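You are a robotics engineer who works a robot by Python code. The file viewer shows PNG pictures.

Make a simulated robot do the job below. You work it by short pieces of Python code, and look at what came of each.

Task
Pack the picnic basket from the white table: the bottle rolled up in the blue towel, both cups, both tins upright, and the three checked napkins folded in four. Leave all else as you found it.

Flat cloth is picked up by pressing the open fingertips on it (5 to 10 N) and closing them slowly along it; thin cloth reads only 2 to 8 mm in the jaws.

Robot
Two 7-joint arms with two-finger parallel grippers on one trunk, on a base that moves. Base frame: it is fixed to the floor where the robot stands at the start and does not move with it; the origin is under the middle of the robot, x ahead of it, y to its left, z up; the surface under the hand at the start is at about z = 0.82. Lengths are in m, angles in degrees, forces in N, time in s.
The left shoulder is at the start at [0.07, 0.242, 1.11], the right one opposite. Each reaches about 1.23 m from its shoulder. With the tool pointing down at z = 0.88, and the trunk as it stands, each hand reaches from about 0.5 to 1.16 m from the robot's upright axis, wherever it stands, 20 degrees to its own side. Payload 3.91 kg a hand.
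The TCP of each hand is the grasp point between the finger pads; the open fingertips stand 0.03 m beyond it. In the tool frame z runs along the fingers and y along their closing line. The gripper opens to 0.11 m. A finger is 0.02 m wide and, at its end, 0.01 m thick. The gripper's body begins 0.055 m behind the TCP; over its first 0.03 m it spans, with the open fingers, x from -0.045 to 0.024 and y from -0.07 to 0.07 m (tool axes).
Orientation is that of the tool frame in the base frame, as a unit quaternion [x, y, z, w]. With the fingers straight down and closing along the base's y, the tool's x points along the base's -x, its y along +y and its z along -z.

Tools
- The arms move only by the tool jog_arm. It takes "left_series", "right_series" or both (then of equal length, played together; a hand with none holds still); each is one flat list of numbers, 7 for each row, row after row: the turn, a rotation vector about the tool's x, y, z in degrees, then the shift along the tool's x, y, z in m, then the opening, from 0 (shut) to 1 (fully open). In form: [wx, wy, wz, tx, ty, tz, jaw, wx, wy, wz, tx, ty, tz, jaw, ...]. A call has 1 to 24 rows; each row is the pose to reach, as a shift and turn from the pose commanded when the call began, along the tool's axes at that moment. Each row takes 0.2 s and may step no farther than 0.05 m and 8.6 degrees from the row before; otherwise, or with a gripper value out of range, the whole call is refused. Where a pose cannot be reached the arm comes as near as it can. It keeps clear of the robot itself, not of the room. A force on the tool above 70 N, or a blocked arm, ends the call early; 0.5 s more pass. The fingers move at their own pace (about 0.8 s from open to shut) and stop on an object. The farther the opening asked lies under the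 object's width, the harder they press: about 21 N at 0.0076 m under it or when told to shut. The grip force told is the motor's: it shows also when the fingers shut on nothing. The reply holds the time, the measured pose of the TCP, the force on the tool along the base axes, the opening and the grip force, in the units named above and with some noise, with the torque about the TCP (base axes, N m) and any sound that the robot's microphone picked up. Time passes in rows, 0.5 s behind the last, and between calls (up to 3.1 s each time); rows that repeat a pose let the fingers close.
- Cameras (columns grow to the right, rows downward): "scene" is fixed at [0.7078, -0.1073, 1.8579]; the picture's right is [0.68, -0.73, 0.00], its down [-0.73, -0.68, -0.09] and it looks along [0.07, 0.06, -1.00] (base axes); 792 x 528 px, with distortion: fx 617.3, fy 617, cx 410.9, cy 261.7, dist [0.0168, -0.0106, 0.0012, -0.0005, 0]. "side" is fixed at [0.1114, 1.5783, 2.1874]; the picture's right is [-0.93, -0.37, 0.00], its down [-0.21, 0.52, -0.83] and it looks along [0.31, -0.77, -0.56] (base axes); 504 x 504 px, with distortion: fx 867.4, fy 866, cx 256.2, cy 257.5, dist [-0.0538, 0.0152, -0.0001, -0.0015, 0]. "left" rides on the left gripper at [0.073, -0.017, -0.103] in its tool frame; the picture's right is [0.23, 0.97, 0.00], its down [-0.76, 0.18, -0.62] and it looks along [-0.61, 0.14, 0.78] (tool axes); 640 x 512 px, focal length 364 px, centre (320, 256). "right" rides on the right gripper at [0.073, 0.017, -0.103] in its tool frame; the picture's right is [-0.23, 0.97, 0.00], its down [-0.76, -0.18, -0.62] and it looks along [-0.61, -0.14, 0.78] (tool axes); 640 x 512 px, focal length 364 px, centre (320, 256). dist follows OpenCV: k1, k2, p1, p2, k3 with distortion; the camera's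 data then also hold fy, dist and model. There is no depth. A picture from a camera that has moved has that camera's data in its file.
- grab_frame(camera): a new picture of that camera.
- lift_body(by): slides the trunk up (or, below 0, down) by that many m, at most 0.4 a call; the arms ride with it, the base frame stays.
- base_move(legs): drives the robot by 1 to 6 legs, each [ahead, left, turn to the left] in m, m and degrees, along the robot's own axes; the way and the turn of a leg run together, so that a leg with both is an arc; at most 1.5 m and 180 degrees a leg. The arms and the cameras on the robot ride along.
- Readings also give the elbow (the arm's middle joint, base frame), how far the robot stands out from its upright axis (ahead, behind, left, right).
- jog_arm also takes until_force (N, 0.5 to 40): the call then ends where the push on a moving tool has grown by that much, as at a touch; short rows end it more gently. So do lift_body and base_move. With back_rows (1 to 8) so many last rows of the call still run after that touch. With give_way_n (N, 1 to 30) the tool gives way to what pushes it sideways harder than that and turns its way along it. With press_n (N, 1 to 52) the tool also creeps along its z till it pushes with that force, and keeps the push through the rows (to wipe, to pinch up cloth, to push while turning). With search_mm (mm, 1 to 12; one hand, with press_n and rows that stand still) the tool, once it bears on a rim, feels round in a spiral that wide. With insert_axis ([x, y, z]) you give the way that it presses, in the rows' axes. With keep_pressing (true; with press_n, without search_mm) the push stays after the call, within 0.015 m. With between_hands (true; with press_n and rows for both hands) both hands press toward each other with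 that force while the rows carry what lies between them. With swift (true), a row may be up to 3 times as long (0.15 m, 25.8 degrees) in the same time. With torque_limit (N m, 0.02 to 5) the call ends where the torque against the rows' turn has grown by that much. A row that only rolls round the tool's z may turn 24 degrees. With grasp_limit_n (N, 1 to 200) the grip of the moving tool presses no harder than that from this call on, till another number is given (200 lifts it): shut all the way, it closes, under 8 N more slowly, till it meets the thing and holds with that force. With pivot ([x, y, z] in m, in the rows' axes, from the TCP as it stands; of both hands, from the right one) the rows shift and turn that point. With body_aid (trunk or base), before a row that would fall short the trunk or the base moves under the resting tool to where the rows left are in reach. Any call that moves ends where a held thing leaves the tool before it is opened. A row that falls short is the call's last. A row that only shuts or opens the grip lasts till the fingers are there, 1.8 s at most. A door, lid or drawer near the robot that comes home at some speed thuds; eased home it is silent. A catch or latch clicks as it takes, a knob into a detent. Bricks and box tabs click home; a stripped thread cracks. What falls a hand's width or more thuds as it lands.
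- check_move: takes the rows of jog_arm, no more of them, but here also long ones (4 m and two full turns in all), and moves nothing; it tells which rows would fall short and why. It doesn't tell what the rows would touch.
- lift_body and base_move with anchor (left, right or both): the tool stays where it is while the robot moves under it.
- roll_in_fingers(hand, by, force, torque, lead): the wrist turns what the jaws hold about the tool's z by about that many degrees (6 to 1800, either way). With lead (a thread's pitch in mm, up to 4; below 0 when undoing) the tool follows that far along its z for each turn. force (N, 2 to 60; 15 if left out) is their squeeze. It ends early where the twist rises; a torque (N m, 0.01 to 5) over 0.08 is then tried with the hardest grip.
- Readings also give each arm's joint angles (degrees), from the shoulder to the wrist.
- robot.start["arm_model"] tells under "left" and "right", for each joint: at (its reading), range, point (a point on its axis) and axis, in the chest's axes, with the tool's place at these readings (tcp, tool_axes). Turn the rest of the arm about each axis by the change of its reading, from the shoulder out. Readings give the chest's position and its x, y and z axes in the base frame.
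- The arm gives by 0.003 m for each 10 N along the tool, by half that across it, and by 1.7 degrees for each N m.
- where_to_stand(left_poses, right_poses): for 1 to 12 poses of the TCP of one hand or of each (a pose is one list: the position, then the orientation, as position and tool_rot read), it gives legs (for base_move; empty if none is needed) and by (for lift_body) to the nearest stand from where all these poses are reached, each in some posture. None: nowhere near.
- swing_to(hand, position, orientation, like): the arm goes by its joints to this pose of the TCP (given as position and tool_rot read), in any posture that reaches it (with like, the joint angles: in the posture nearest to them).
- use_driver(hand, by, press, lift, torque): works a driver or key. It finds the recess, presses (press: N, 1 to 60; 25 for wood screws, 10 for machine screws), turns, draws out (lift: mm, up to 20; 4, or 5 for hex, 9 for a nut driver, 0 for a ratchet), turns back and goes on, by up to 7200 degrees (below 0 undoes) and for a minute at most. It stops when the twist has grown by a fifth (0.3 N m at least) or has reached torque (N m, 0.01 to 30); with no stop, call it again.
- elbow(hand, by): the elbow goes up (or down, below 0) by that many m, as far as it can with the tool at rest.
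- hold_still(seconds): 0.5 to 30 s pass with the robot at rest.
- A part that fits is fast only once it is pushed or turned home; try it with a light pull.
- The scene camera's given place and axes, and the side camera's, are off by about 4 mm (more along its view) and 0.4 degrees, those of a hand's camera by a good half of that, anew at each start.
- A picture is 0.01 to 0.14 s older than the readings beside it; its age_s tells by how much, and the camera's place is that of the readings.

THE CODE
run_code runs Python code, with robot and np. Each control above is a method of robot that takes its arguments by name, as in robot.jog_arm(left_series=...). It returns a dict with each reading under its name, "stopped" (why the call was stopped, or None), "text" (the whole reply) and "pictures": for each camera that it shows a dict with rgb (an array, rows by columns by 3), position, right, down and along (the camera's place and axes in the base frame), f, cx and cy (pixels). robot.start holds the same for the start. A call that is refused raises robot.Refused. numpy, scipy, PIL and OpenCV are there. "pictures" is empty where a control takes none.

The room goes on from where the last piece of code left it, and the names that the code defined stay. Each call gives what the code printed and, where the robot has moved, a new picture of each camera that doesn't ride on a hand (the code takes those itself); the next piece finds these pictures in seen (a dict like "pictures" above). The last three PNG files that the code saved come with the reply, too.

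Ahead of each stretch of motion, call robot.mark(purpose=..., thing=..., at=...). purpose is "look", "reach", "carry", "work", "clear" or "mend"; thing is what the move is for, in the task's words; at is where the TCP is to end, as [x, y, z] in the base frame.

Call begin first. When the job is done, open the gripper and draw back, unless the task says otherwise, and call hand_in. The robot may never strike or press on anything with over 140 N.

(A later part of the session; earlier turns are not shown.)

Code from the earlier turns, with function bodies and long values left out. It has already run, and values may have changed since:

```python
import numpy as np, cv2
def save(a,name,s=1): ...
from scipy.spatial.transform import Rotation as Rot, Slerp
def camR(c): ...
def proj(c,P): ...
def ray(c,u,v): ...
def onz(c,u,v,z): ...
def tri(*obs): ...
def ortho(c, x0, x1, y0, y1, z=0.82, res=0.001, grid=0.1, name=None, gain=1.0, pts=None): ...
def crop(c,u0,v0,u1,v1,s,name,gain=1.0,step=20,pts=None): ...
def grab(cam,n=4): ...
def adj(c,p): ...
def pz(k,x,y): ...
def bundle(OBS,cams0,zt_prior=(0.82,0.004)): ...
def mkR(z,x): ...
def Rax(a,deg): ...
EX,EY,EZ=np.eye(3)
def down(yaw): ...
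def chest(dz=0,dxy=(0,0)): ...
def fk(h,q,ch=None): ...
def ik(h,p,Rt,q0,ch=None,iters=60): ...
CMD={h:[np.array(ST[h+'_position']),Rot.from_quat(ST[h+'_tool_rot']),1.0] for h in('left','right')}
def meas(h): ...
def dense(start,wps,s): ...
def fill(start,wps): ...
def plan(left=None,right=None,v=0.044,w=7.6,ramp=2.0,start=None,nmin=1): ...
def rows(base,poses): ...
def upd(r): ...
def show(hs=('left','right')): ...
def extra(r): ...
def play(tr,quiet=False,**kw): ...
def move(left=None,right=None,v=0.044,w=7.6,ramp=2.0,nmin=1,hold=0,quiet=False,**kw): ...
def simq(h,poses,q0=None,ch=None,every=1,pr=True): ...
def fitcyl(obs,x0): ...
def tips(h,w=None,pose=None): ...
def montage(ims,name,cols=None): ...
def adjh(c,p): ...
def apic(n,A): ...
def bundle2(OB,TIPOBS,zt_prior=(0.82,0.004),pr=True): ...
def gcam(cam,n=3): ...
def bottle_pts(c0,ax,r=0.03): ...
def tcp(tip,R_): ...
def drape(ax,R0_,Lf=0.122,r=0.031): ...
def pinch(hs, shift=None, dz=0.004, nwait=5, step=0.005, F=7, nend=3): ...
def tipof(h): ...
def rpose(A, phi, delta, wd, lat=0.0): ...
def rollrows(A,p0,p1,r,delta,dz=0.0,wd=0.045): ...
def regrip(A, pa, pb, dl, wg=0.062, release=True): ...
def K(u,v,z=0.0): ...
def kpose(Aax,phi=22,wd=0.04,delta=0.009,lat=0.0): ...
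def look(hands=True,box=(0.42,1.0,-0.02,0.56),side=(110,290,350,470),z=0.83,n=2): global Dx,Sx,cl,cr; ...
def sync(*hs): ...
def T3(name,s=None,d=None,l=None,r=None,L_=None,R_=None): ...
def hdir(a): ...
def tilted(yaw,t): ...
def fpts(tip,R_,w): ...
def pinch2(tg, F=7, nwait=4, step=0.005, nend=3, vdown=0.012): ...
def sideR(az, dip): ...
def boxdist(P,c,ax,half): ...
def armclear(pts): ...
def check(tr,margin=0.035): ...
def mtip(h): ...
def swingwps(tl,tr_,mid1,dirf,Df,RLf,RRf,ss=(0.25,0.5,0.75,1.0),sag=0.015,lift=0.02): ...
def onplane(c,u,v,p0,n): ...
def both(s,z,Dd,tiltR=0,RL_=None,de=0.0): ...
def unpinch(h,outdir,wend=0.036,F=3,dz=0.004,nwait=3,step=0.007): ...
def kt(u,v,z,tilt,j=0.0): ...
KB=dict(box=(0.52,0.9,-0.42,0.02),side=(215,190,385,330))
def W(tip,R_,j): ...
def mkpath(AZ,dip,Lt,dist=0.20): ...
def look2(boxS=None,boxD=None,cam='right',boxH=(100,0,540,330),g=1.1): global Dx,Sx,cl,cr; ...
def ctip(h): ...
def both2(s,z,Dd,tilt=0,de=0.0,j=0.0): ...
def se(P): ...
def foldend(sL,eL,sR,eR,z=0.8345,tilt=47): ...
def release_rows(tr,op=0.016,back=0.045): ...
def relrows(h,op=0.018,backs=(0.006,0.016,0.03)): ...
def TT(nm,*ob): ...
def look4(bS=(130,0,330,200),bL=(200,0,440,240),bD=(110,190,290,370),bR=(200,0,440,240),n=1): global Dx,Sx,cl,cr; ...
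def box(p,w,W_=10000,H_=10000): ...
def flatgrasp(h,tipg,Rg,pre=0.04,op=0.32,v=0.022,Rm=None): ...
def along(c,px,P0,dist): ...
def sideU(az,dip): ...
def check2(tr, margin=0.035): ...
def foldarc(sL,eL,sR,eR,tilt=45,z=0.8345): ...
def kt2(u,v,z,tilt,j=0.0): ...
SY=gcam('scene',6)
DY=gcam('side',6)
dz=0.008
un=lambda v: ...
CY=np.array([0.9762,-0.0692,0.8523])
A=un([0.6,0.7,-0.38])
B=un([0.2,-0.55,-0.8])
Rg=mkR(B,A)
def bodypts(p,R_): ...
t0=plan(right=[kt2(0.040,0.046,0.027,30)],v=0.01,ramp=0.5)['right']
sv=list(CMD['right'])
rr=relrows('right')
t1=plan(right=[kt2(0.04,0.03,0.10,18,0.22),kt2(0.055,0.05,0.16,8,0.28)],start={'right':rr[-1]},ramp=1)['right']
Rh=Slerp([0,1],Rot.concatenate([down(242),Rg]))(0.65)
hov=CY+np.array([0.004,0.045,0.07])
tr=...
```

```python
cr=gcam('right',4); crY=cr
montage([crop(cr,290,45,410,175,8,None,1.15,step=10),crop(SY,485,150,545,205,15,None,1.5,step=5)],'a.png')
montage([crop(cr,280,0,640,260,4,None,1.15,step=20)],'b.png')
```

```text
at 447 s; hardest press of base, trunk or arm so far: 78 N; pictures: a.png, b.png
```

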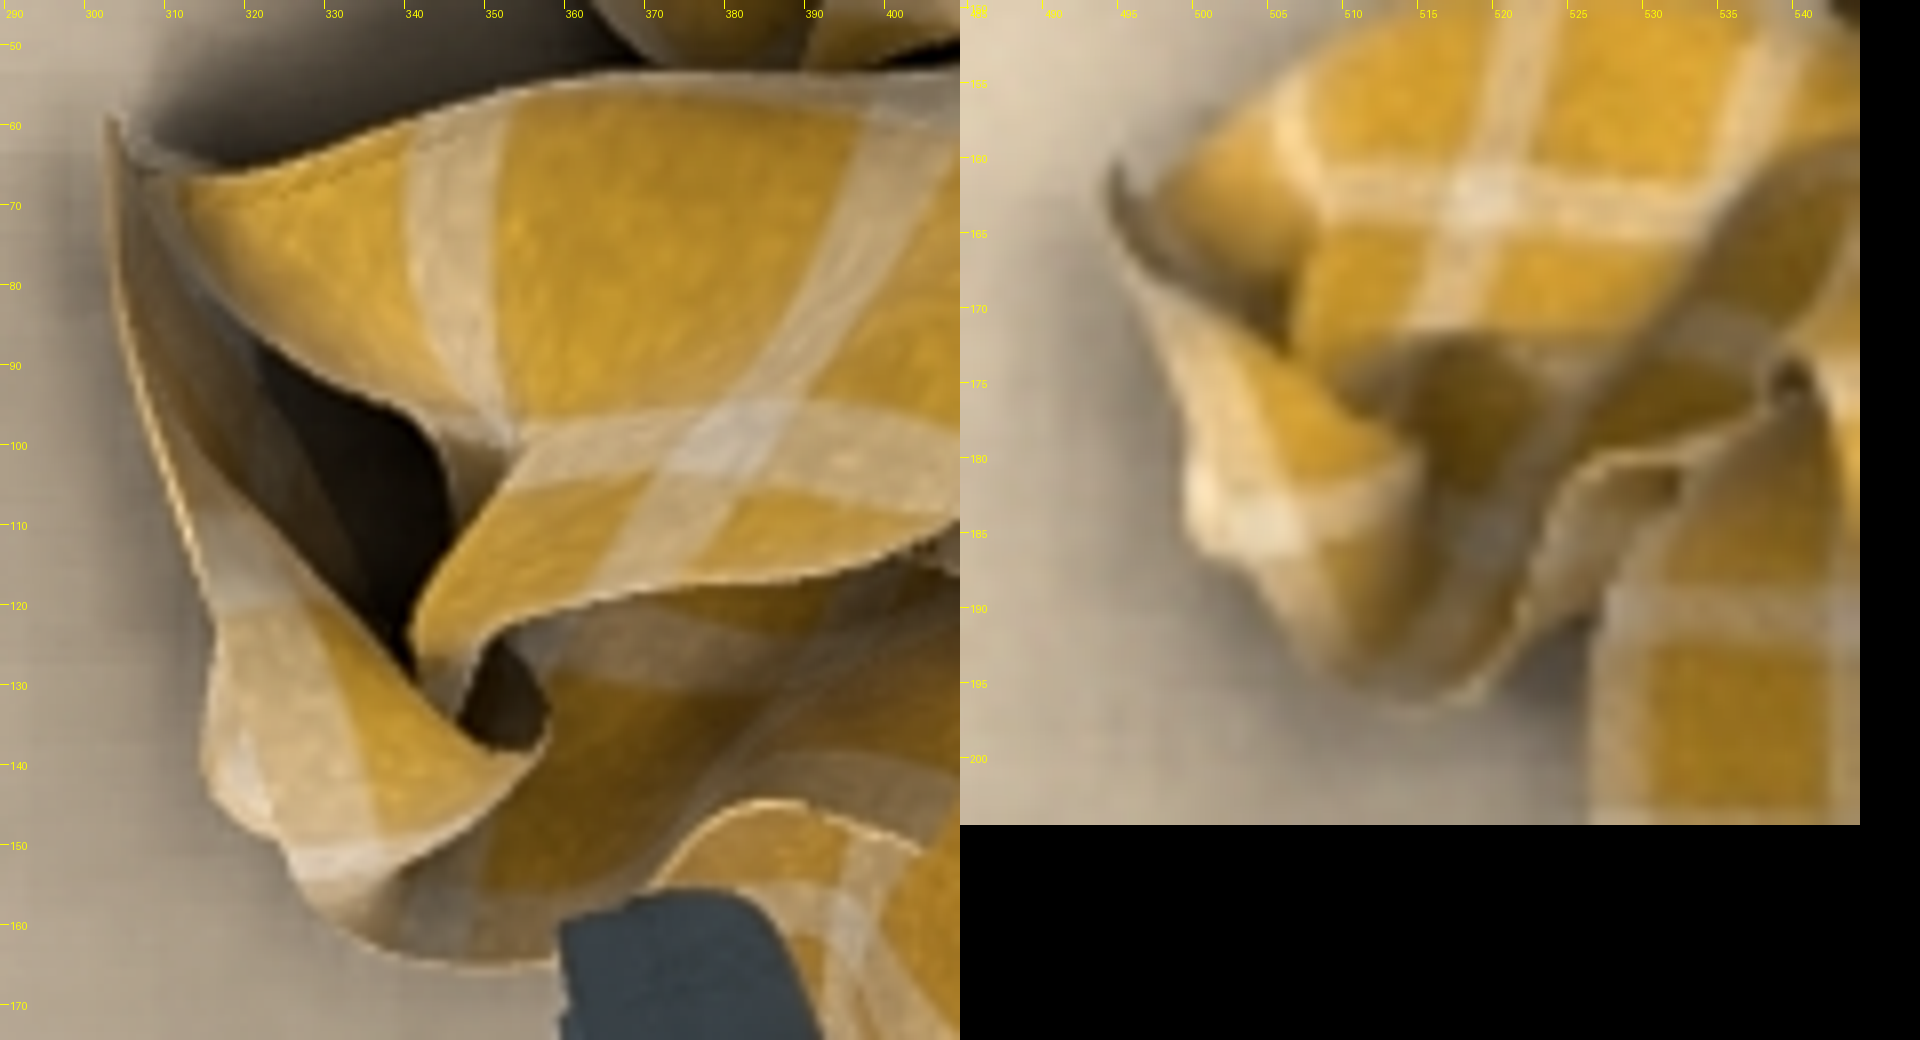

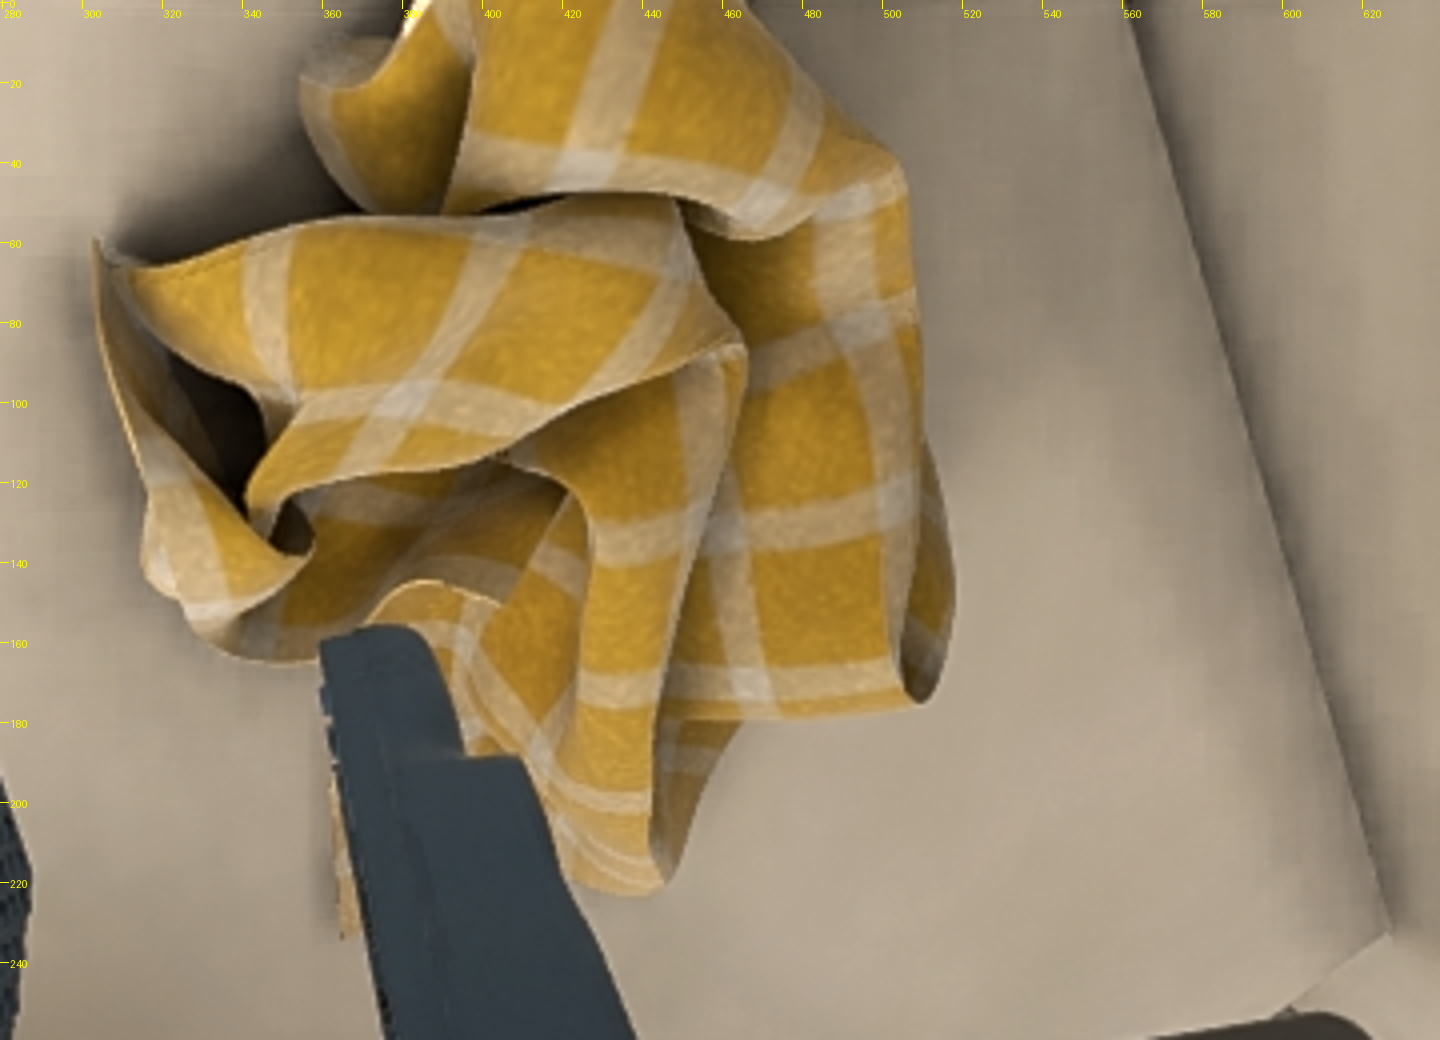

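```python
Pc=TT('corner',(SY,495,160.3),(DY,166,290.5),(cr,303,59))
TT('corner s+r',(SY,495,160.3),(cr,303,59))
for s_,r_ in (((494.5,167),(305,88)),((497,171),(314,112)),((499.5,179),(316,126)),((500,185.5),(315,143)),((504,185),(330,152)),((515,180),(357,134)),((507,174),(332,119)),((516,197),(352,165)),((506,155),(346,59)),((508,162.5),(352,99)),((519,163),(380,99)),((507,172),(341,123)),((522,148.5),(403,54)),((498,163),(313,69))):
    TT(str(s_),(SY,*s_),(cr,*r_))
# epipolar lines of hand-camera points in the scene and side pictures
from PIL import ImageDraw
def epi(cA,pxs,cB,box,k,g,zs=(0.82,0.83,0.84,0.85,0.86)):
    im=crop(cB,*box,k,None,g,step=5); d=ImageDraw.Draw(im)
    for i,p in enumerate(pxs):
        q=[np.array(proj(cB,onz(cA,*p,z))).ravel()[:2] for z in zs]; q=[((a[0]-box[0]+.5)*k,(a[1]-box[1]+.5)*k) for a in q]
        col=['red','cyan','lime','blue','magenta','black'][i%6]; d.line(q,fill=col)
        for a in q: d.ellipse([a[0]-2,a[1]-2,a[0]+2,a[1]+2],outline=col)
        d.text(q[0],str(i),fill=col)
    return im
px=[(303,59),(305,88),(314,112),(315,143),(330,152),(357,134)]
montage([epi(cr,px,SY,(480,145,540,205),15,1.5),epi(cr,px,DY,(155,262,195,302),22,2.0)],'a.png')
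```

```text
corner [ 1.0102 -0.0325  0.8285] [[-0.5, 0.4], [-0.7, 0.3], [1.9, 3.3]]
corner s+r [ 1.0114 -0.0322  0.8258] [[-0.4, 0.2], [1.4, -0.5]]
(494.5, 167) [ 1.0006 -0.0401  0.8332] [[-0.0, 0.1], [0.3, -0.1]]
(497, 171) [ 0.9952 -0.0484  0.8437] [[-0.1, 0.1], [0.5, -0.1]]
(499.5, 179) [ 0.9893 -0.0602  0.8375] [[-0.2, 0.1], [0.8, -0.2]]
(500, 185.5) [ 0.9811 -0.0681  0.838 ] [[-0.4, 0.2], [1.2, -0.3]]
(504, 185) [ 0.9839 -0.0732  0.8486] [[-0.1, 0.1], [0.3, -0.1]]
(515, 180) [ 1.0032 -0.081   0.8464] [[-0.2, 0.1], [0.6, -0.2]]
(507, 174) [ 1.001  -0.0633  0.8424] [[-1.3, 0.6], [3.9, -1.3]]
(516, 197) [ 0.9849 -0.1016  0.8403] [[0.2, -0.1], [-0.4, 0.2]]
(506, 155) [ 1.0265 -0.0416  0.8436] [[0.2, -0.0], [-0.4, 0.2]]
(508, 162.5) [ 1.015  -0.0532  0.856 ] [[-0.0, 0.1], [0.2, -0.1]]
(519, 163) [ 1.0262 -0.0672  0.8565] [[-0.2, 0.2], [0.7, -0.3]]
(507, 172) [ 1.0022 -0.0621  0.852 ] [[-0.5, 0.3], [1.5, -0.5]]
(522, 148.5) [ 1.0478 -0.0549  0.86  ] [[0.2, -0.1], [-0.7, 0.5]]
(498, 163) [ 1.0111 -0.0395  0.8279] [[-0.2, 0.1], [0.6, -0.2]]
at 447 s; hardest press of base, trunk or arm so far: 78 N; pictures: a.png
```

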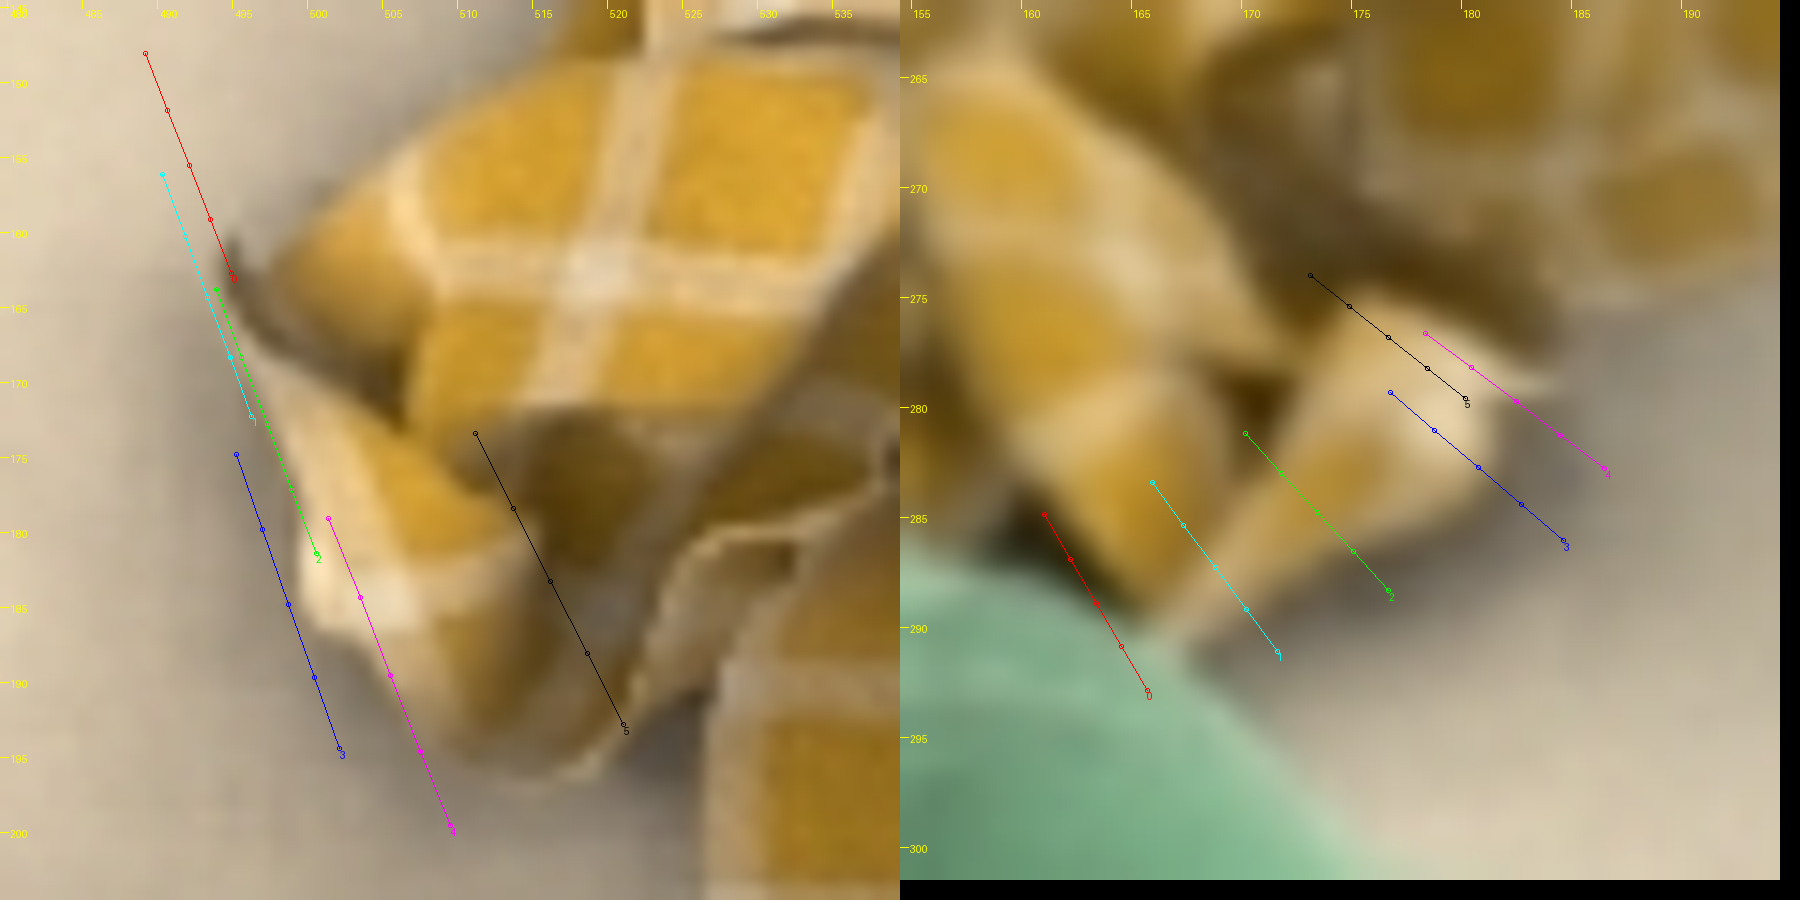

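```python
C0=onz(SY,536.5,252.3,0.8215); E1=un(onz(SY,529,221,0.8215)-C0); E3=un(onz(SY,565,250,0.8235)-C0)
print(C0,E1,E3,np.degrees(np.arctan2(E1[1],E1[0])),np.degrees(np.arctan2(E3[1],E3[0])))
az1=np.degrees(np.arctan2(E1[1],E1[0])); bb=hdir(az1-90)
Rp=down(az1+180); pc=C0+hdir(az1)*0.013+bb*0.02
print(bodypts(tcp(pc,Rp),Rp).round(3))
robot.mark(purpose='reach',thing='yellow checked napkin',at=list(tcp(pc,Rp)))
tr=plan(right=[W((0.975,-0.13,0.915),Slerp([0,1],Rot.concatenate([CMD['right'][1],Rp]))(0.7),0.29),W(pc+EZ*0.03,Rp,0.28)],v=0.035)
check(tr,0.025); play(tr)
look4(bS=(460,140,620,300),bL=(0,0,640,400),bD=(130,200,260,330),bR=(200,60,440,300),n=2)
```

```text
[ 0.9417 -0.1901  0.8215] [0.5784 0.8158 0.    ] [ 0.7285 -0.6838  0.0416] 54.6617225874053 -43.1874093862162
[[ 0.882 -0.187  0.906]
 [ 0.997 -0.268  0.906]
 [ 0.922 -0.131  0.906]
 [ 1.037 -0.212  0.906]
 [ 0.882 -0.187  0.936]
 [ 0.997 -0.268  0.936]
 [ 0.922 -0.131  0.936]
 [ 1.037 -0.212  0.936]
 [ 0.882 -0.187  0.971]
 [ 0.997 -0.268  0.971]
 [ 0.922 -0.131  0.971]
 [ 1.037 -0.212  0.971]
 [ 1.034 -0.123  0.952]]
8 rows; every row is in reach  [right: clear 0.112 from basket at row 7, lowest elbow 1.19, end q[ 101.   28. -114.   70.  -74.   76.  -17.]]
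t=448.9 rows=8 stopped=None :: right joints allow a turn about the tool's z of: [200.0, -150.0] | hardest press of base, trunk or arm so far: 78 N | stops so far: 1
 right: p[ 0.967  -0.19    0.8816] dcmd[1.4814 1.0215 0.1   ]mm dR0.3 F[-0.5, 0.0, -0.2] T[0.0, -0.07, -0.01] w0.0326 g0.0 q[101.7, 28.7, -113.9, 72.0, -74.6, 75.4, -15.6] el[0.554, -0.472, 1.192]
at 449 s; hardest press of base, trunk or arm so far: 78 N; pictures: scene, side, a.png, b.png
```

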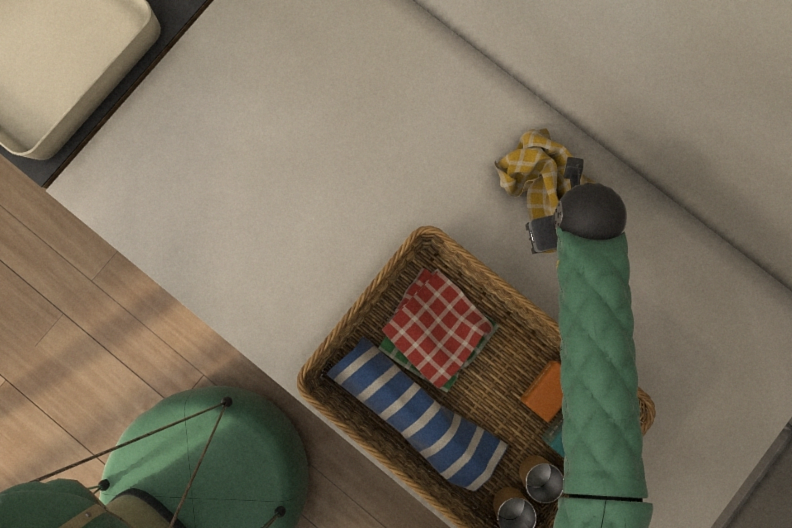

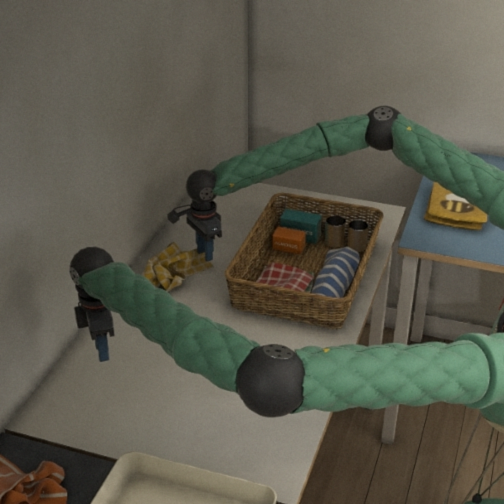

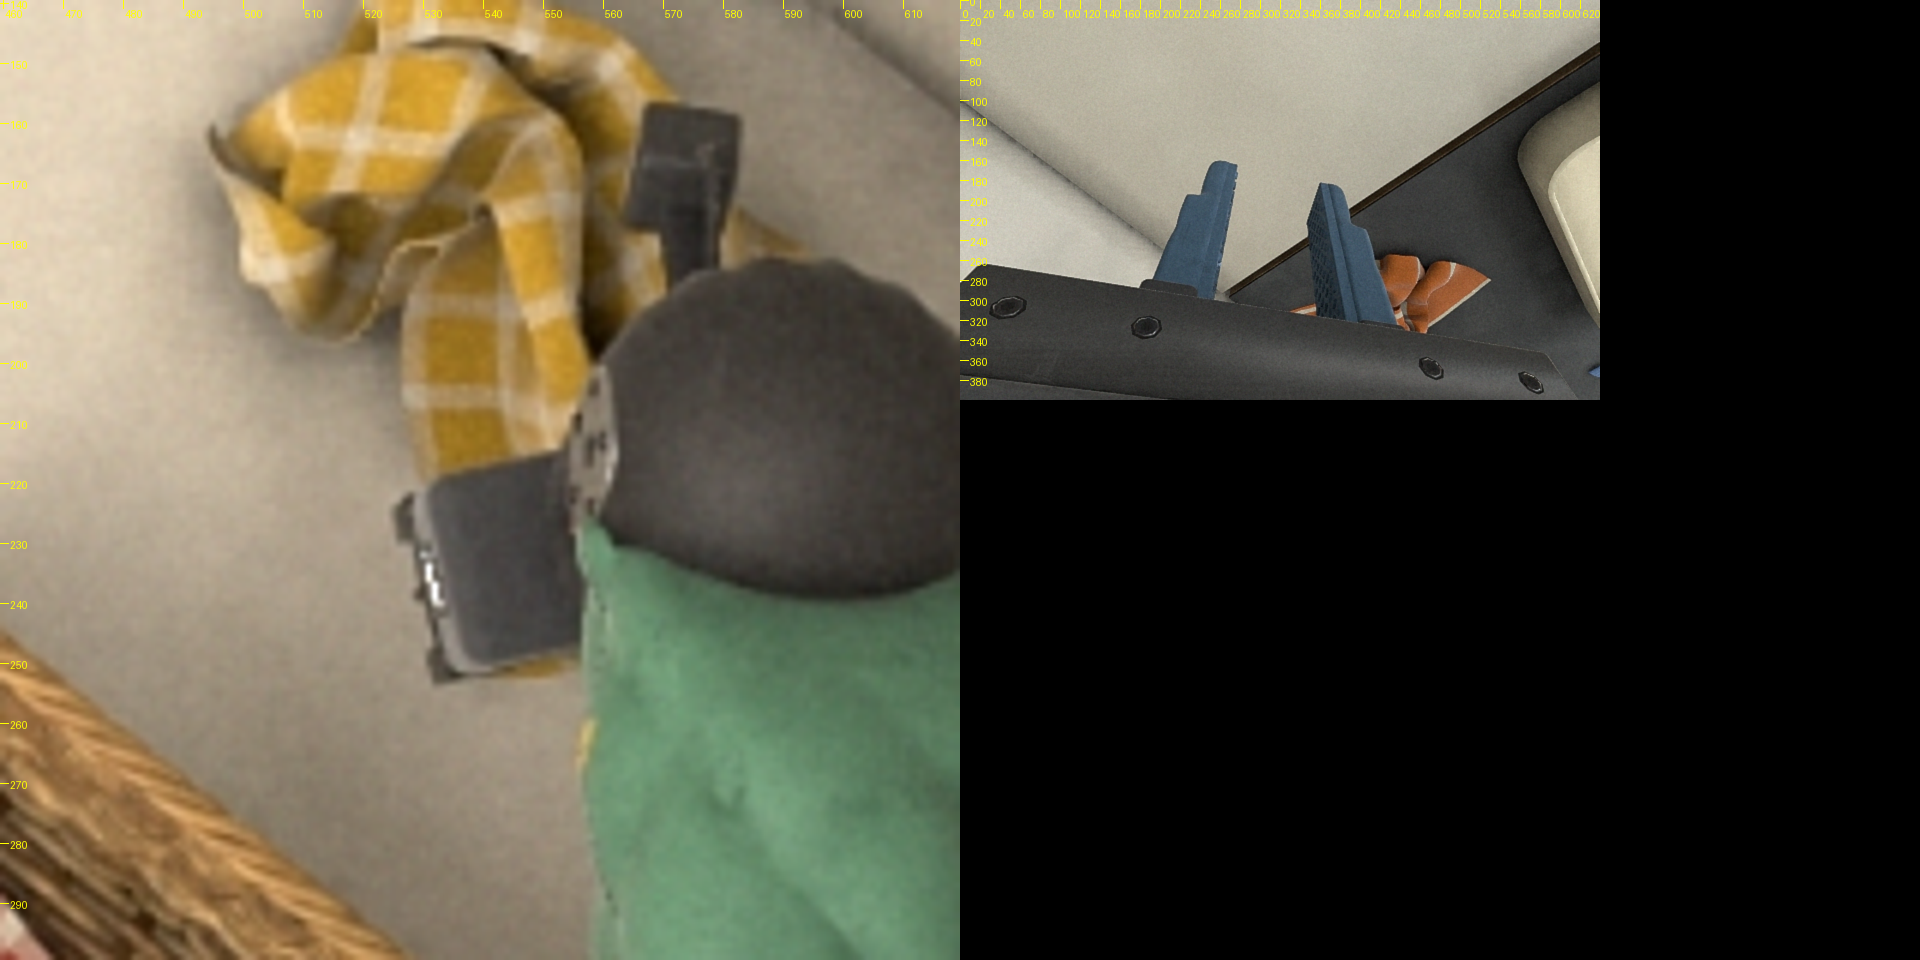

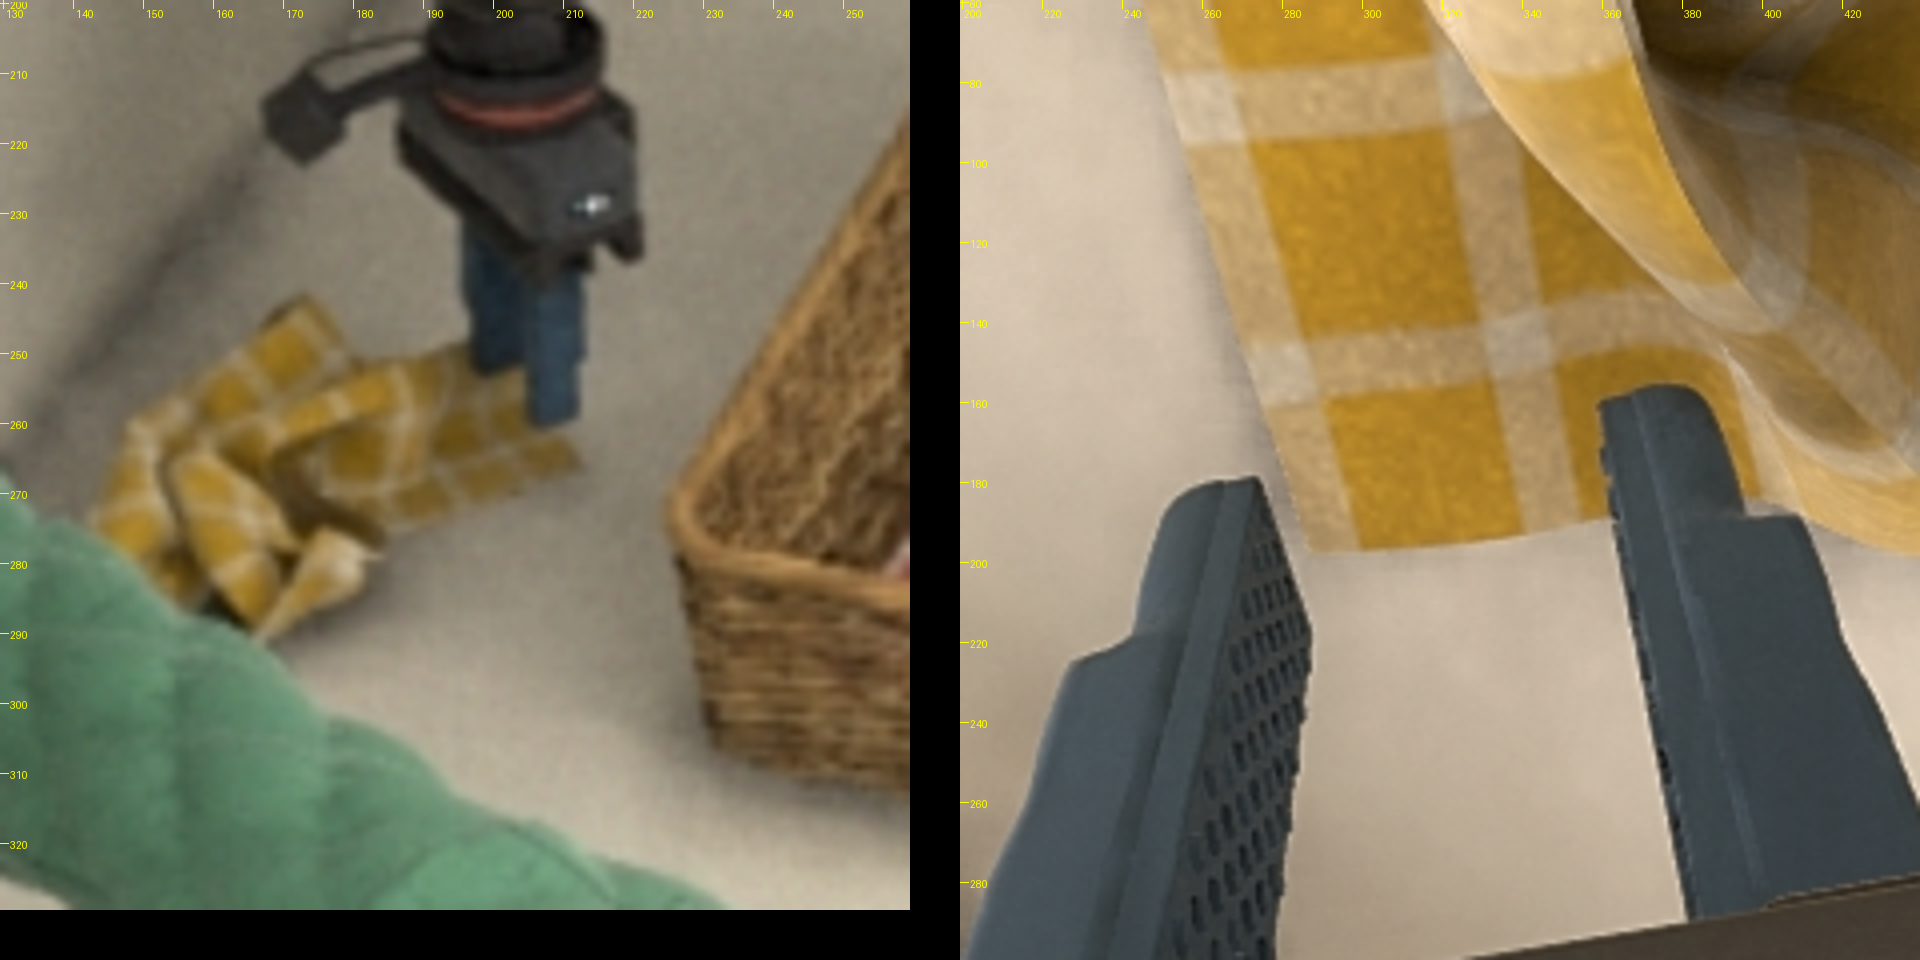

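```python
p,Rm_=meas('right'); tipm=mtip('right')
def loc(P): return (Rm_.inv().apply(P-tipm)).round(4)
for nm,px in (('corner',(287,197.5)),('edge1 a',(276,161)),('edge1 b',(256,96)),('E3 stripe',(340,193.5)),('E3 b',(361,189))):
    P=onz(cr,*px,0.8215); print(nm,P.round(4),loc(P))
# finger tip corners as seen
for nm,px in (('outer pad front',(273,178.5)),('outer pad back',(287.5,216)),('inner pad front',(359.5,160))):
    P=onz(cr,*px,tipm[2]); print(nm,loc(P))
print(CMD['right'][0],p,CMD['right'][2])
```

```text
corner [ 0.9403 -0.1906  0.8215] [-0.016  -0.0216  0.03  ]
edge1 a [ 0.9523 -0.1743  0.8215] [ 0.0042 -0.0211  0.0301]
edge1 b [ 0.97   -0.1499  0.8215] [ 0.0343 -0.0207  0.0302]
E3 stripe [ 0.9601 -0.2093  0.8215] [-0.0199  0.0053  0.03  ]
E3 b [ 0.969  -0.2154  0.8215] [-0.0198  0.0161  0.0301]
outer pad front [ 0.0095 -0.0178  0.    ]
outer pad back [-0.0089 -0.017  -0.0001]
inner pad front [0.0095 0.0175 0.0001]
[ 0.9655 -0.191   0.8815] [ 0.967  -0.19    0.8816] 0.27999999999999997
at 449 s; hardest press of base, trunk or arm so far: 78 N; pictures: none, as the robot has not moved
```

```python
tg=ctip('right')+Rp.apply([-0.005,0.0013,0]); tg[2]=0.8225
r=pinch2({'right':(tg,Rp.apply([0,-0.011,0]))},F=7,vdown=0.02,nwait=4)
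CMD['right'][1]=Rp; CMD['right'][2]=0.0
look4(bS=(460,140,620,300),bL=(0,0,640,400),bD=(130,200,260,330),bR=(200,60,440,300),n=1)
```

```text
t=452.2 rows=11 stopped=None :: right joints allow a turn about the tool's z of: [190.0, -150.0] | hardest press of base, trunk or arm so far: 78 N | stops so far: 1
 right: p[ 0.9568 -0.1886  0.8513] dcmd[0. 0. 0.]mm dR0.0 F[1.2, -0.6, 7.2] T[-0.05, -0.06, -0.01] w0.0024 g4.7 q[100.0, 29.2, -114.1, 73.5, -76.0, 73.6, -14.5] el[0.554, -0.477, 1.178]
at 452 s; hardest press of base, trunk or arm so far: 78 N; pictures: scene, side, a.png, b.png
```

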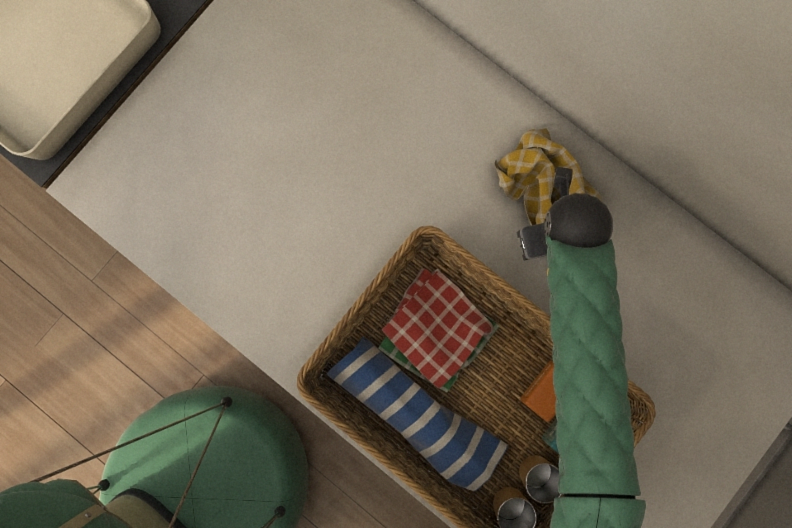

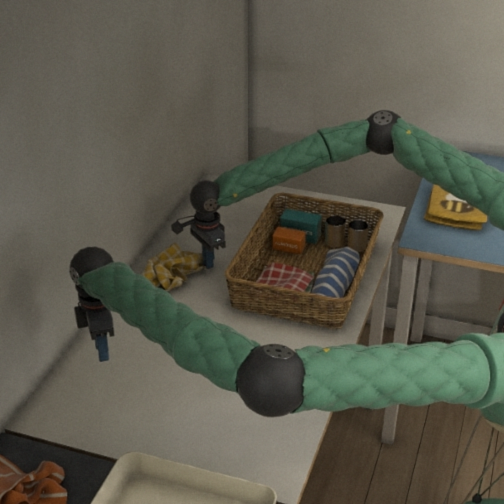

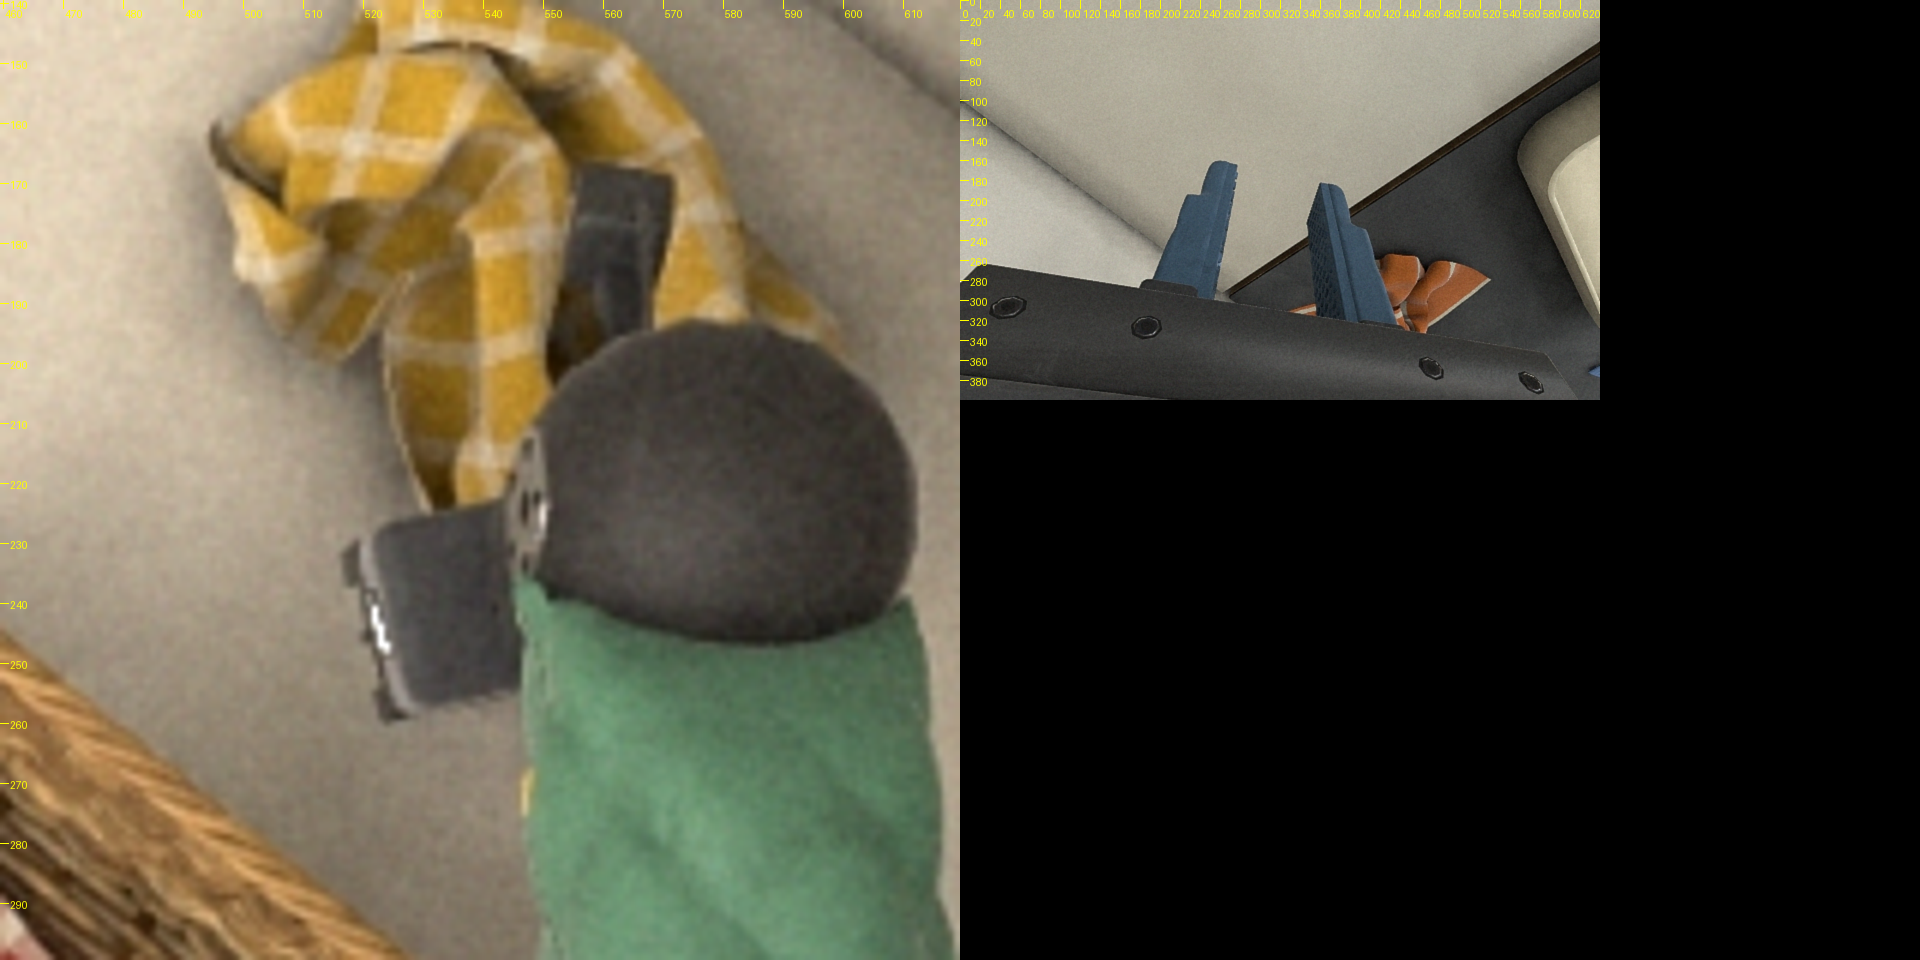

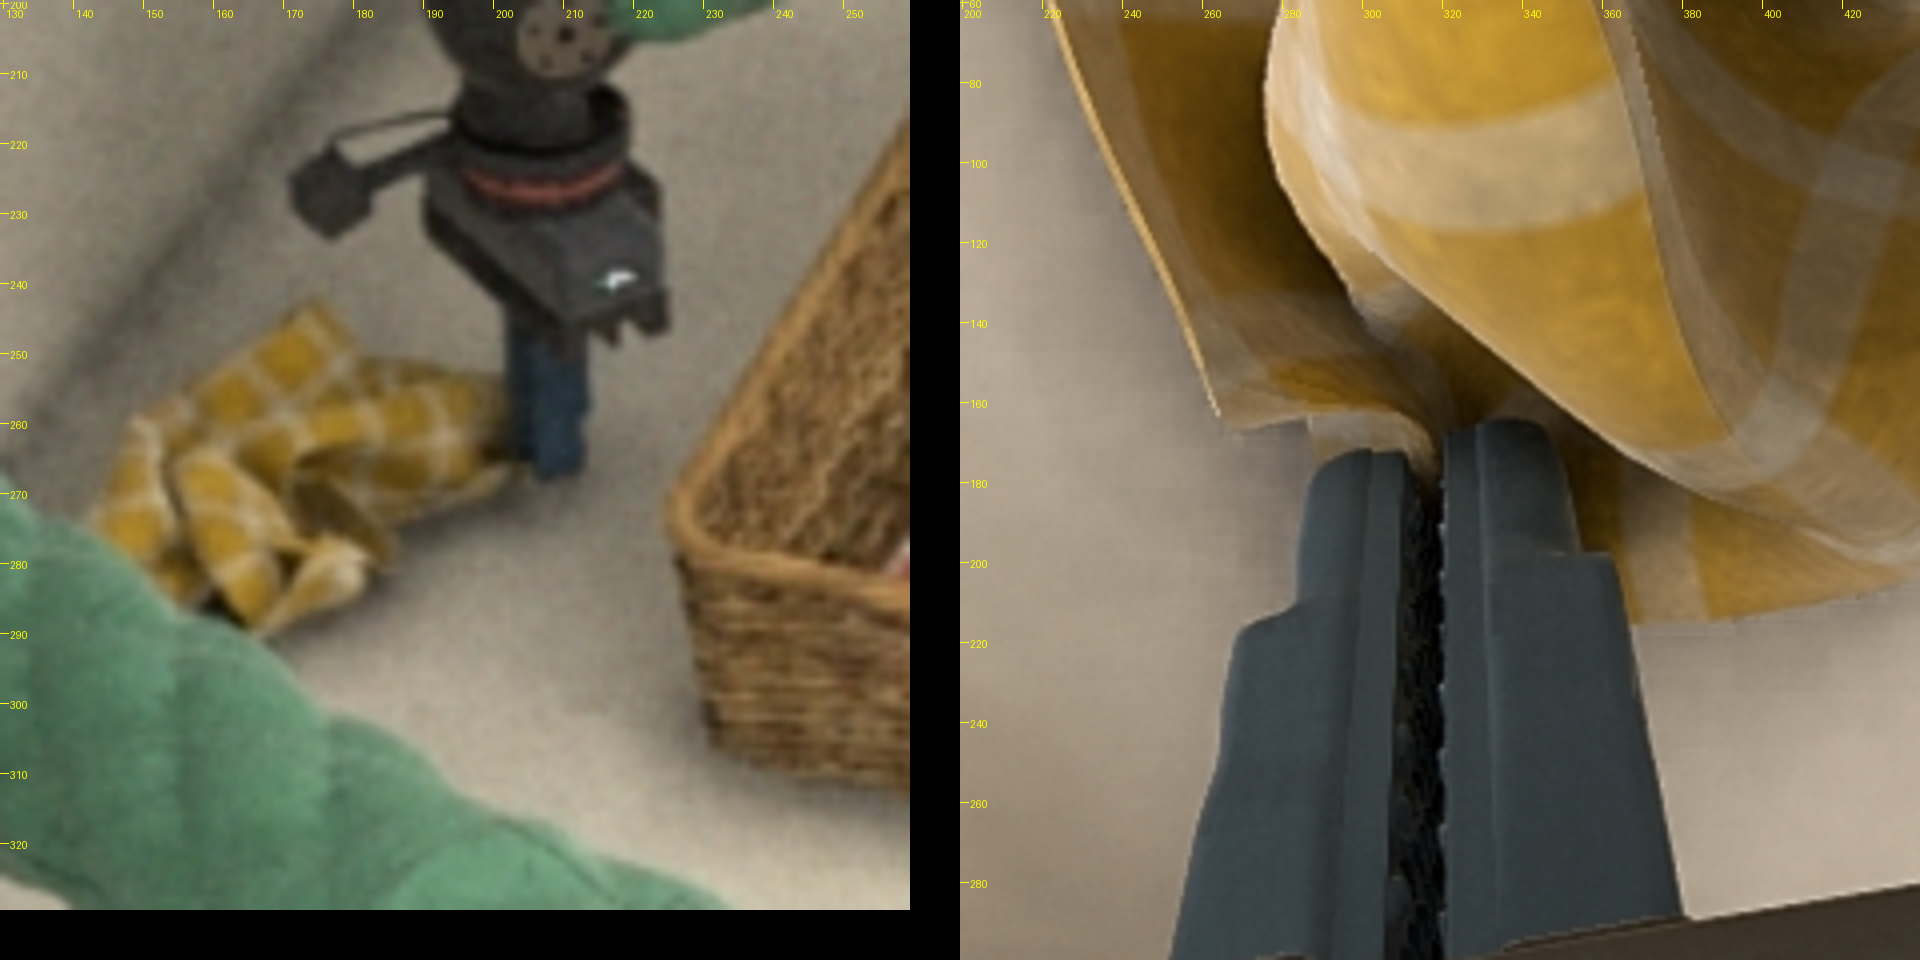

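```python
x,y,_=ctip('right')
robot.mark(purpose='work',thing='yellow checked napkin',at=[0.80,0.15,1.38])
wr=[W((x+0.004,y+0.008,0.90),Rp,0),W((0.975,-0.09,1.07),down(238),0),W((0.925,0.06,1.23),down(245),0),W((0.80,0.15,1.35),down(250),0)]
wl=[W((0.90,0.40,0.995),down(50),0.3),W((0.82,0.40,1.03),Slerp([0,1],Rot.concatenate([down(80),sideR(-90,8)]))(0.25),0.32),W((0.75,0.38,1.08),Slerp([0,1],Rot.concatenate([down(102),sideR(-72,8)]))(0.6),0.34),W((0.715,0.35,1.12),sideR(-65,10),0.34)]
tr=plan(left=wl,right=wr,v=0.036)
check(tr,0.03); play(tr)
look4(bS=(180,20,480,320),bL=(100,0,540,330),bD=(110,130,290,330),bR=(120,0,520,330),n=1)
```

```text
22 rows; every row is in reach  [left: clear 0.145 from wall at row 0, lowest elbow 1.13, end q[ 105.   82. -100.  114.  -19.   36.  -70.]] [right: clear 0.091 from basket at row 0, lowest elbow 1.17, end q[126.   3. -97.  58. -56. 105. -13.]]
t=457.2 rows=22 stopped=None :: left joints allow a turn about the tool's z of: [100.0, -250.0] | right joints allow a turn about the tool's z of: [200.0, -160.0] | hardest press of base, trunk or arm so far: 78 N | stops so far: 1
 left: p[0.7029 0.378  1.1242] dcmd[ 0.3859  1.2238 -1.0094]mm dR0.3 F[0.2, 1.1, -0.6] T[-0.09, -0.04, -0.09] w0.0377 g0.0 q[104.7, 82.8, -99.2, 114.8, -19.9, 35.9, -68.7] el[0.172, 0.774, 1.128]
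 right: p[0.797  0.1482 1.3777] dcmd[-3.  -1.8 -2.3]mm dR0.3 F[-0.2, 0.1, -0.5] T[-0.01, -0.02, -0.02] w0.0024 g3.3 q[126.6, 4.8, -96.1, 60.7, -56.4, 104.3, -11.5] el[0.508, -0.251, 1.427]
at 458 s; hardest press of base, trunk or arm so far: 78 N; pictures: scene, side, a.png, b.png
```

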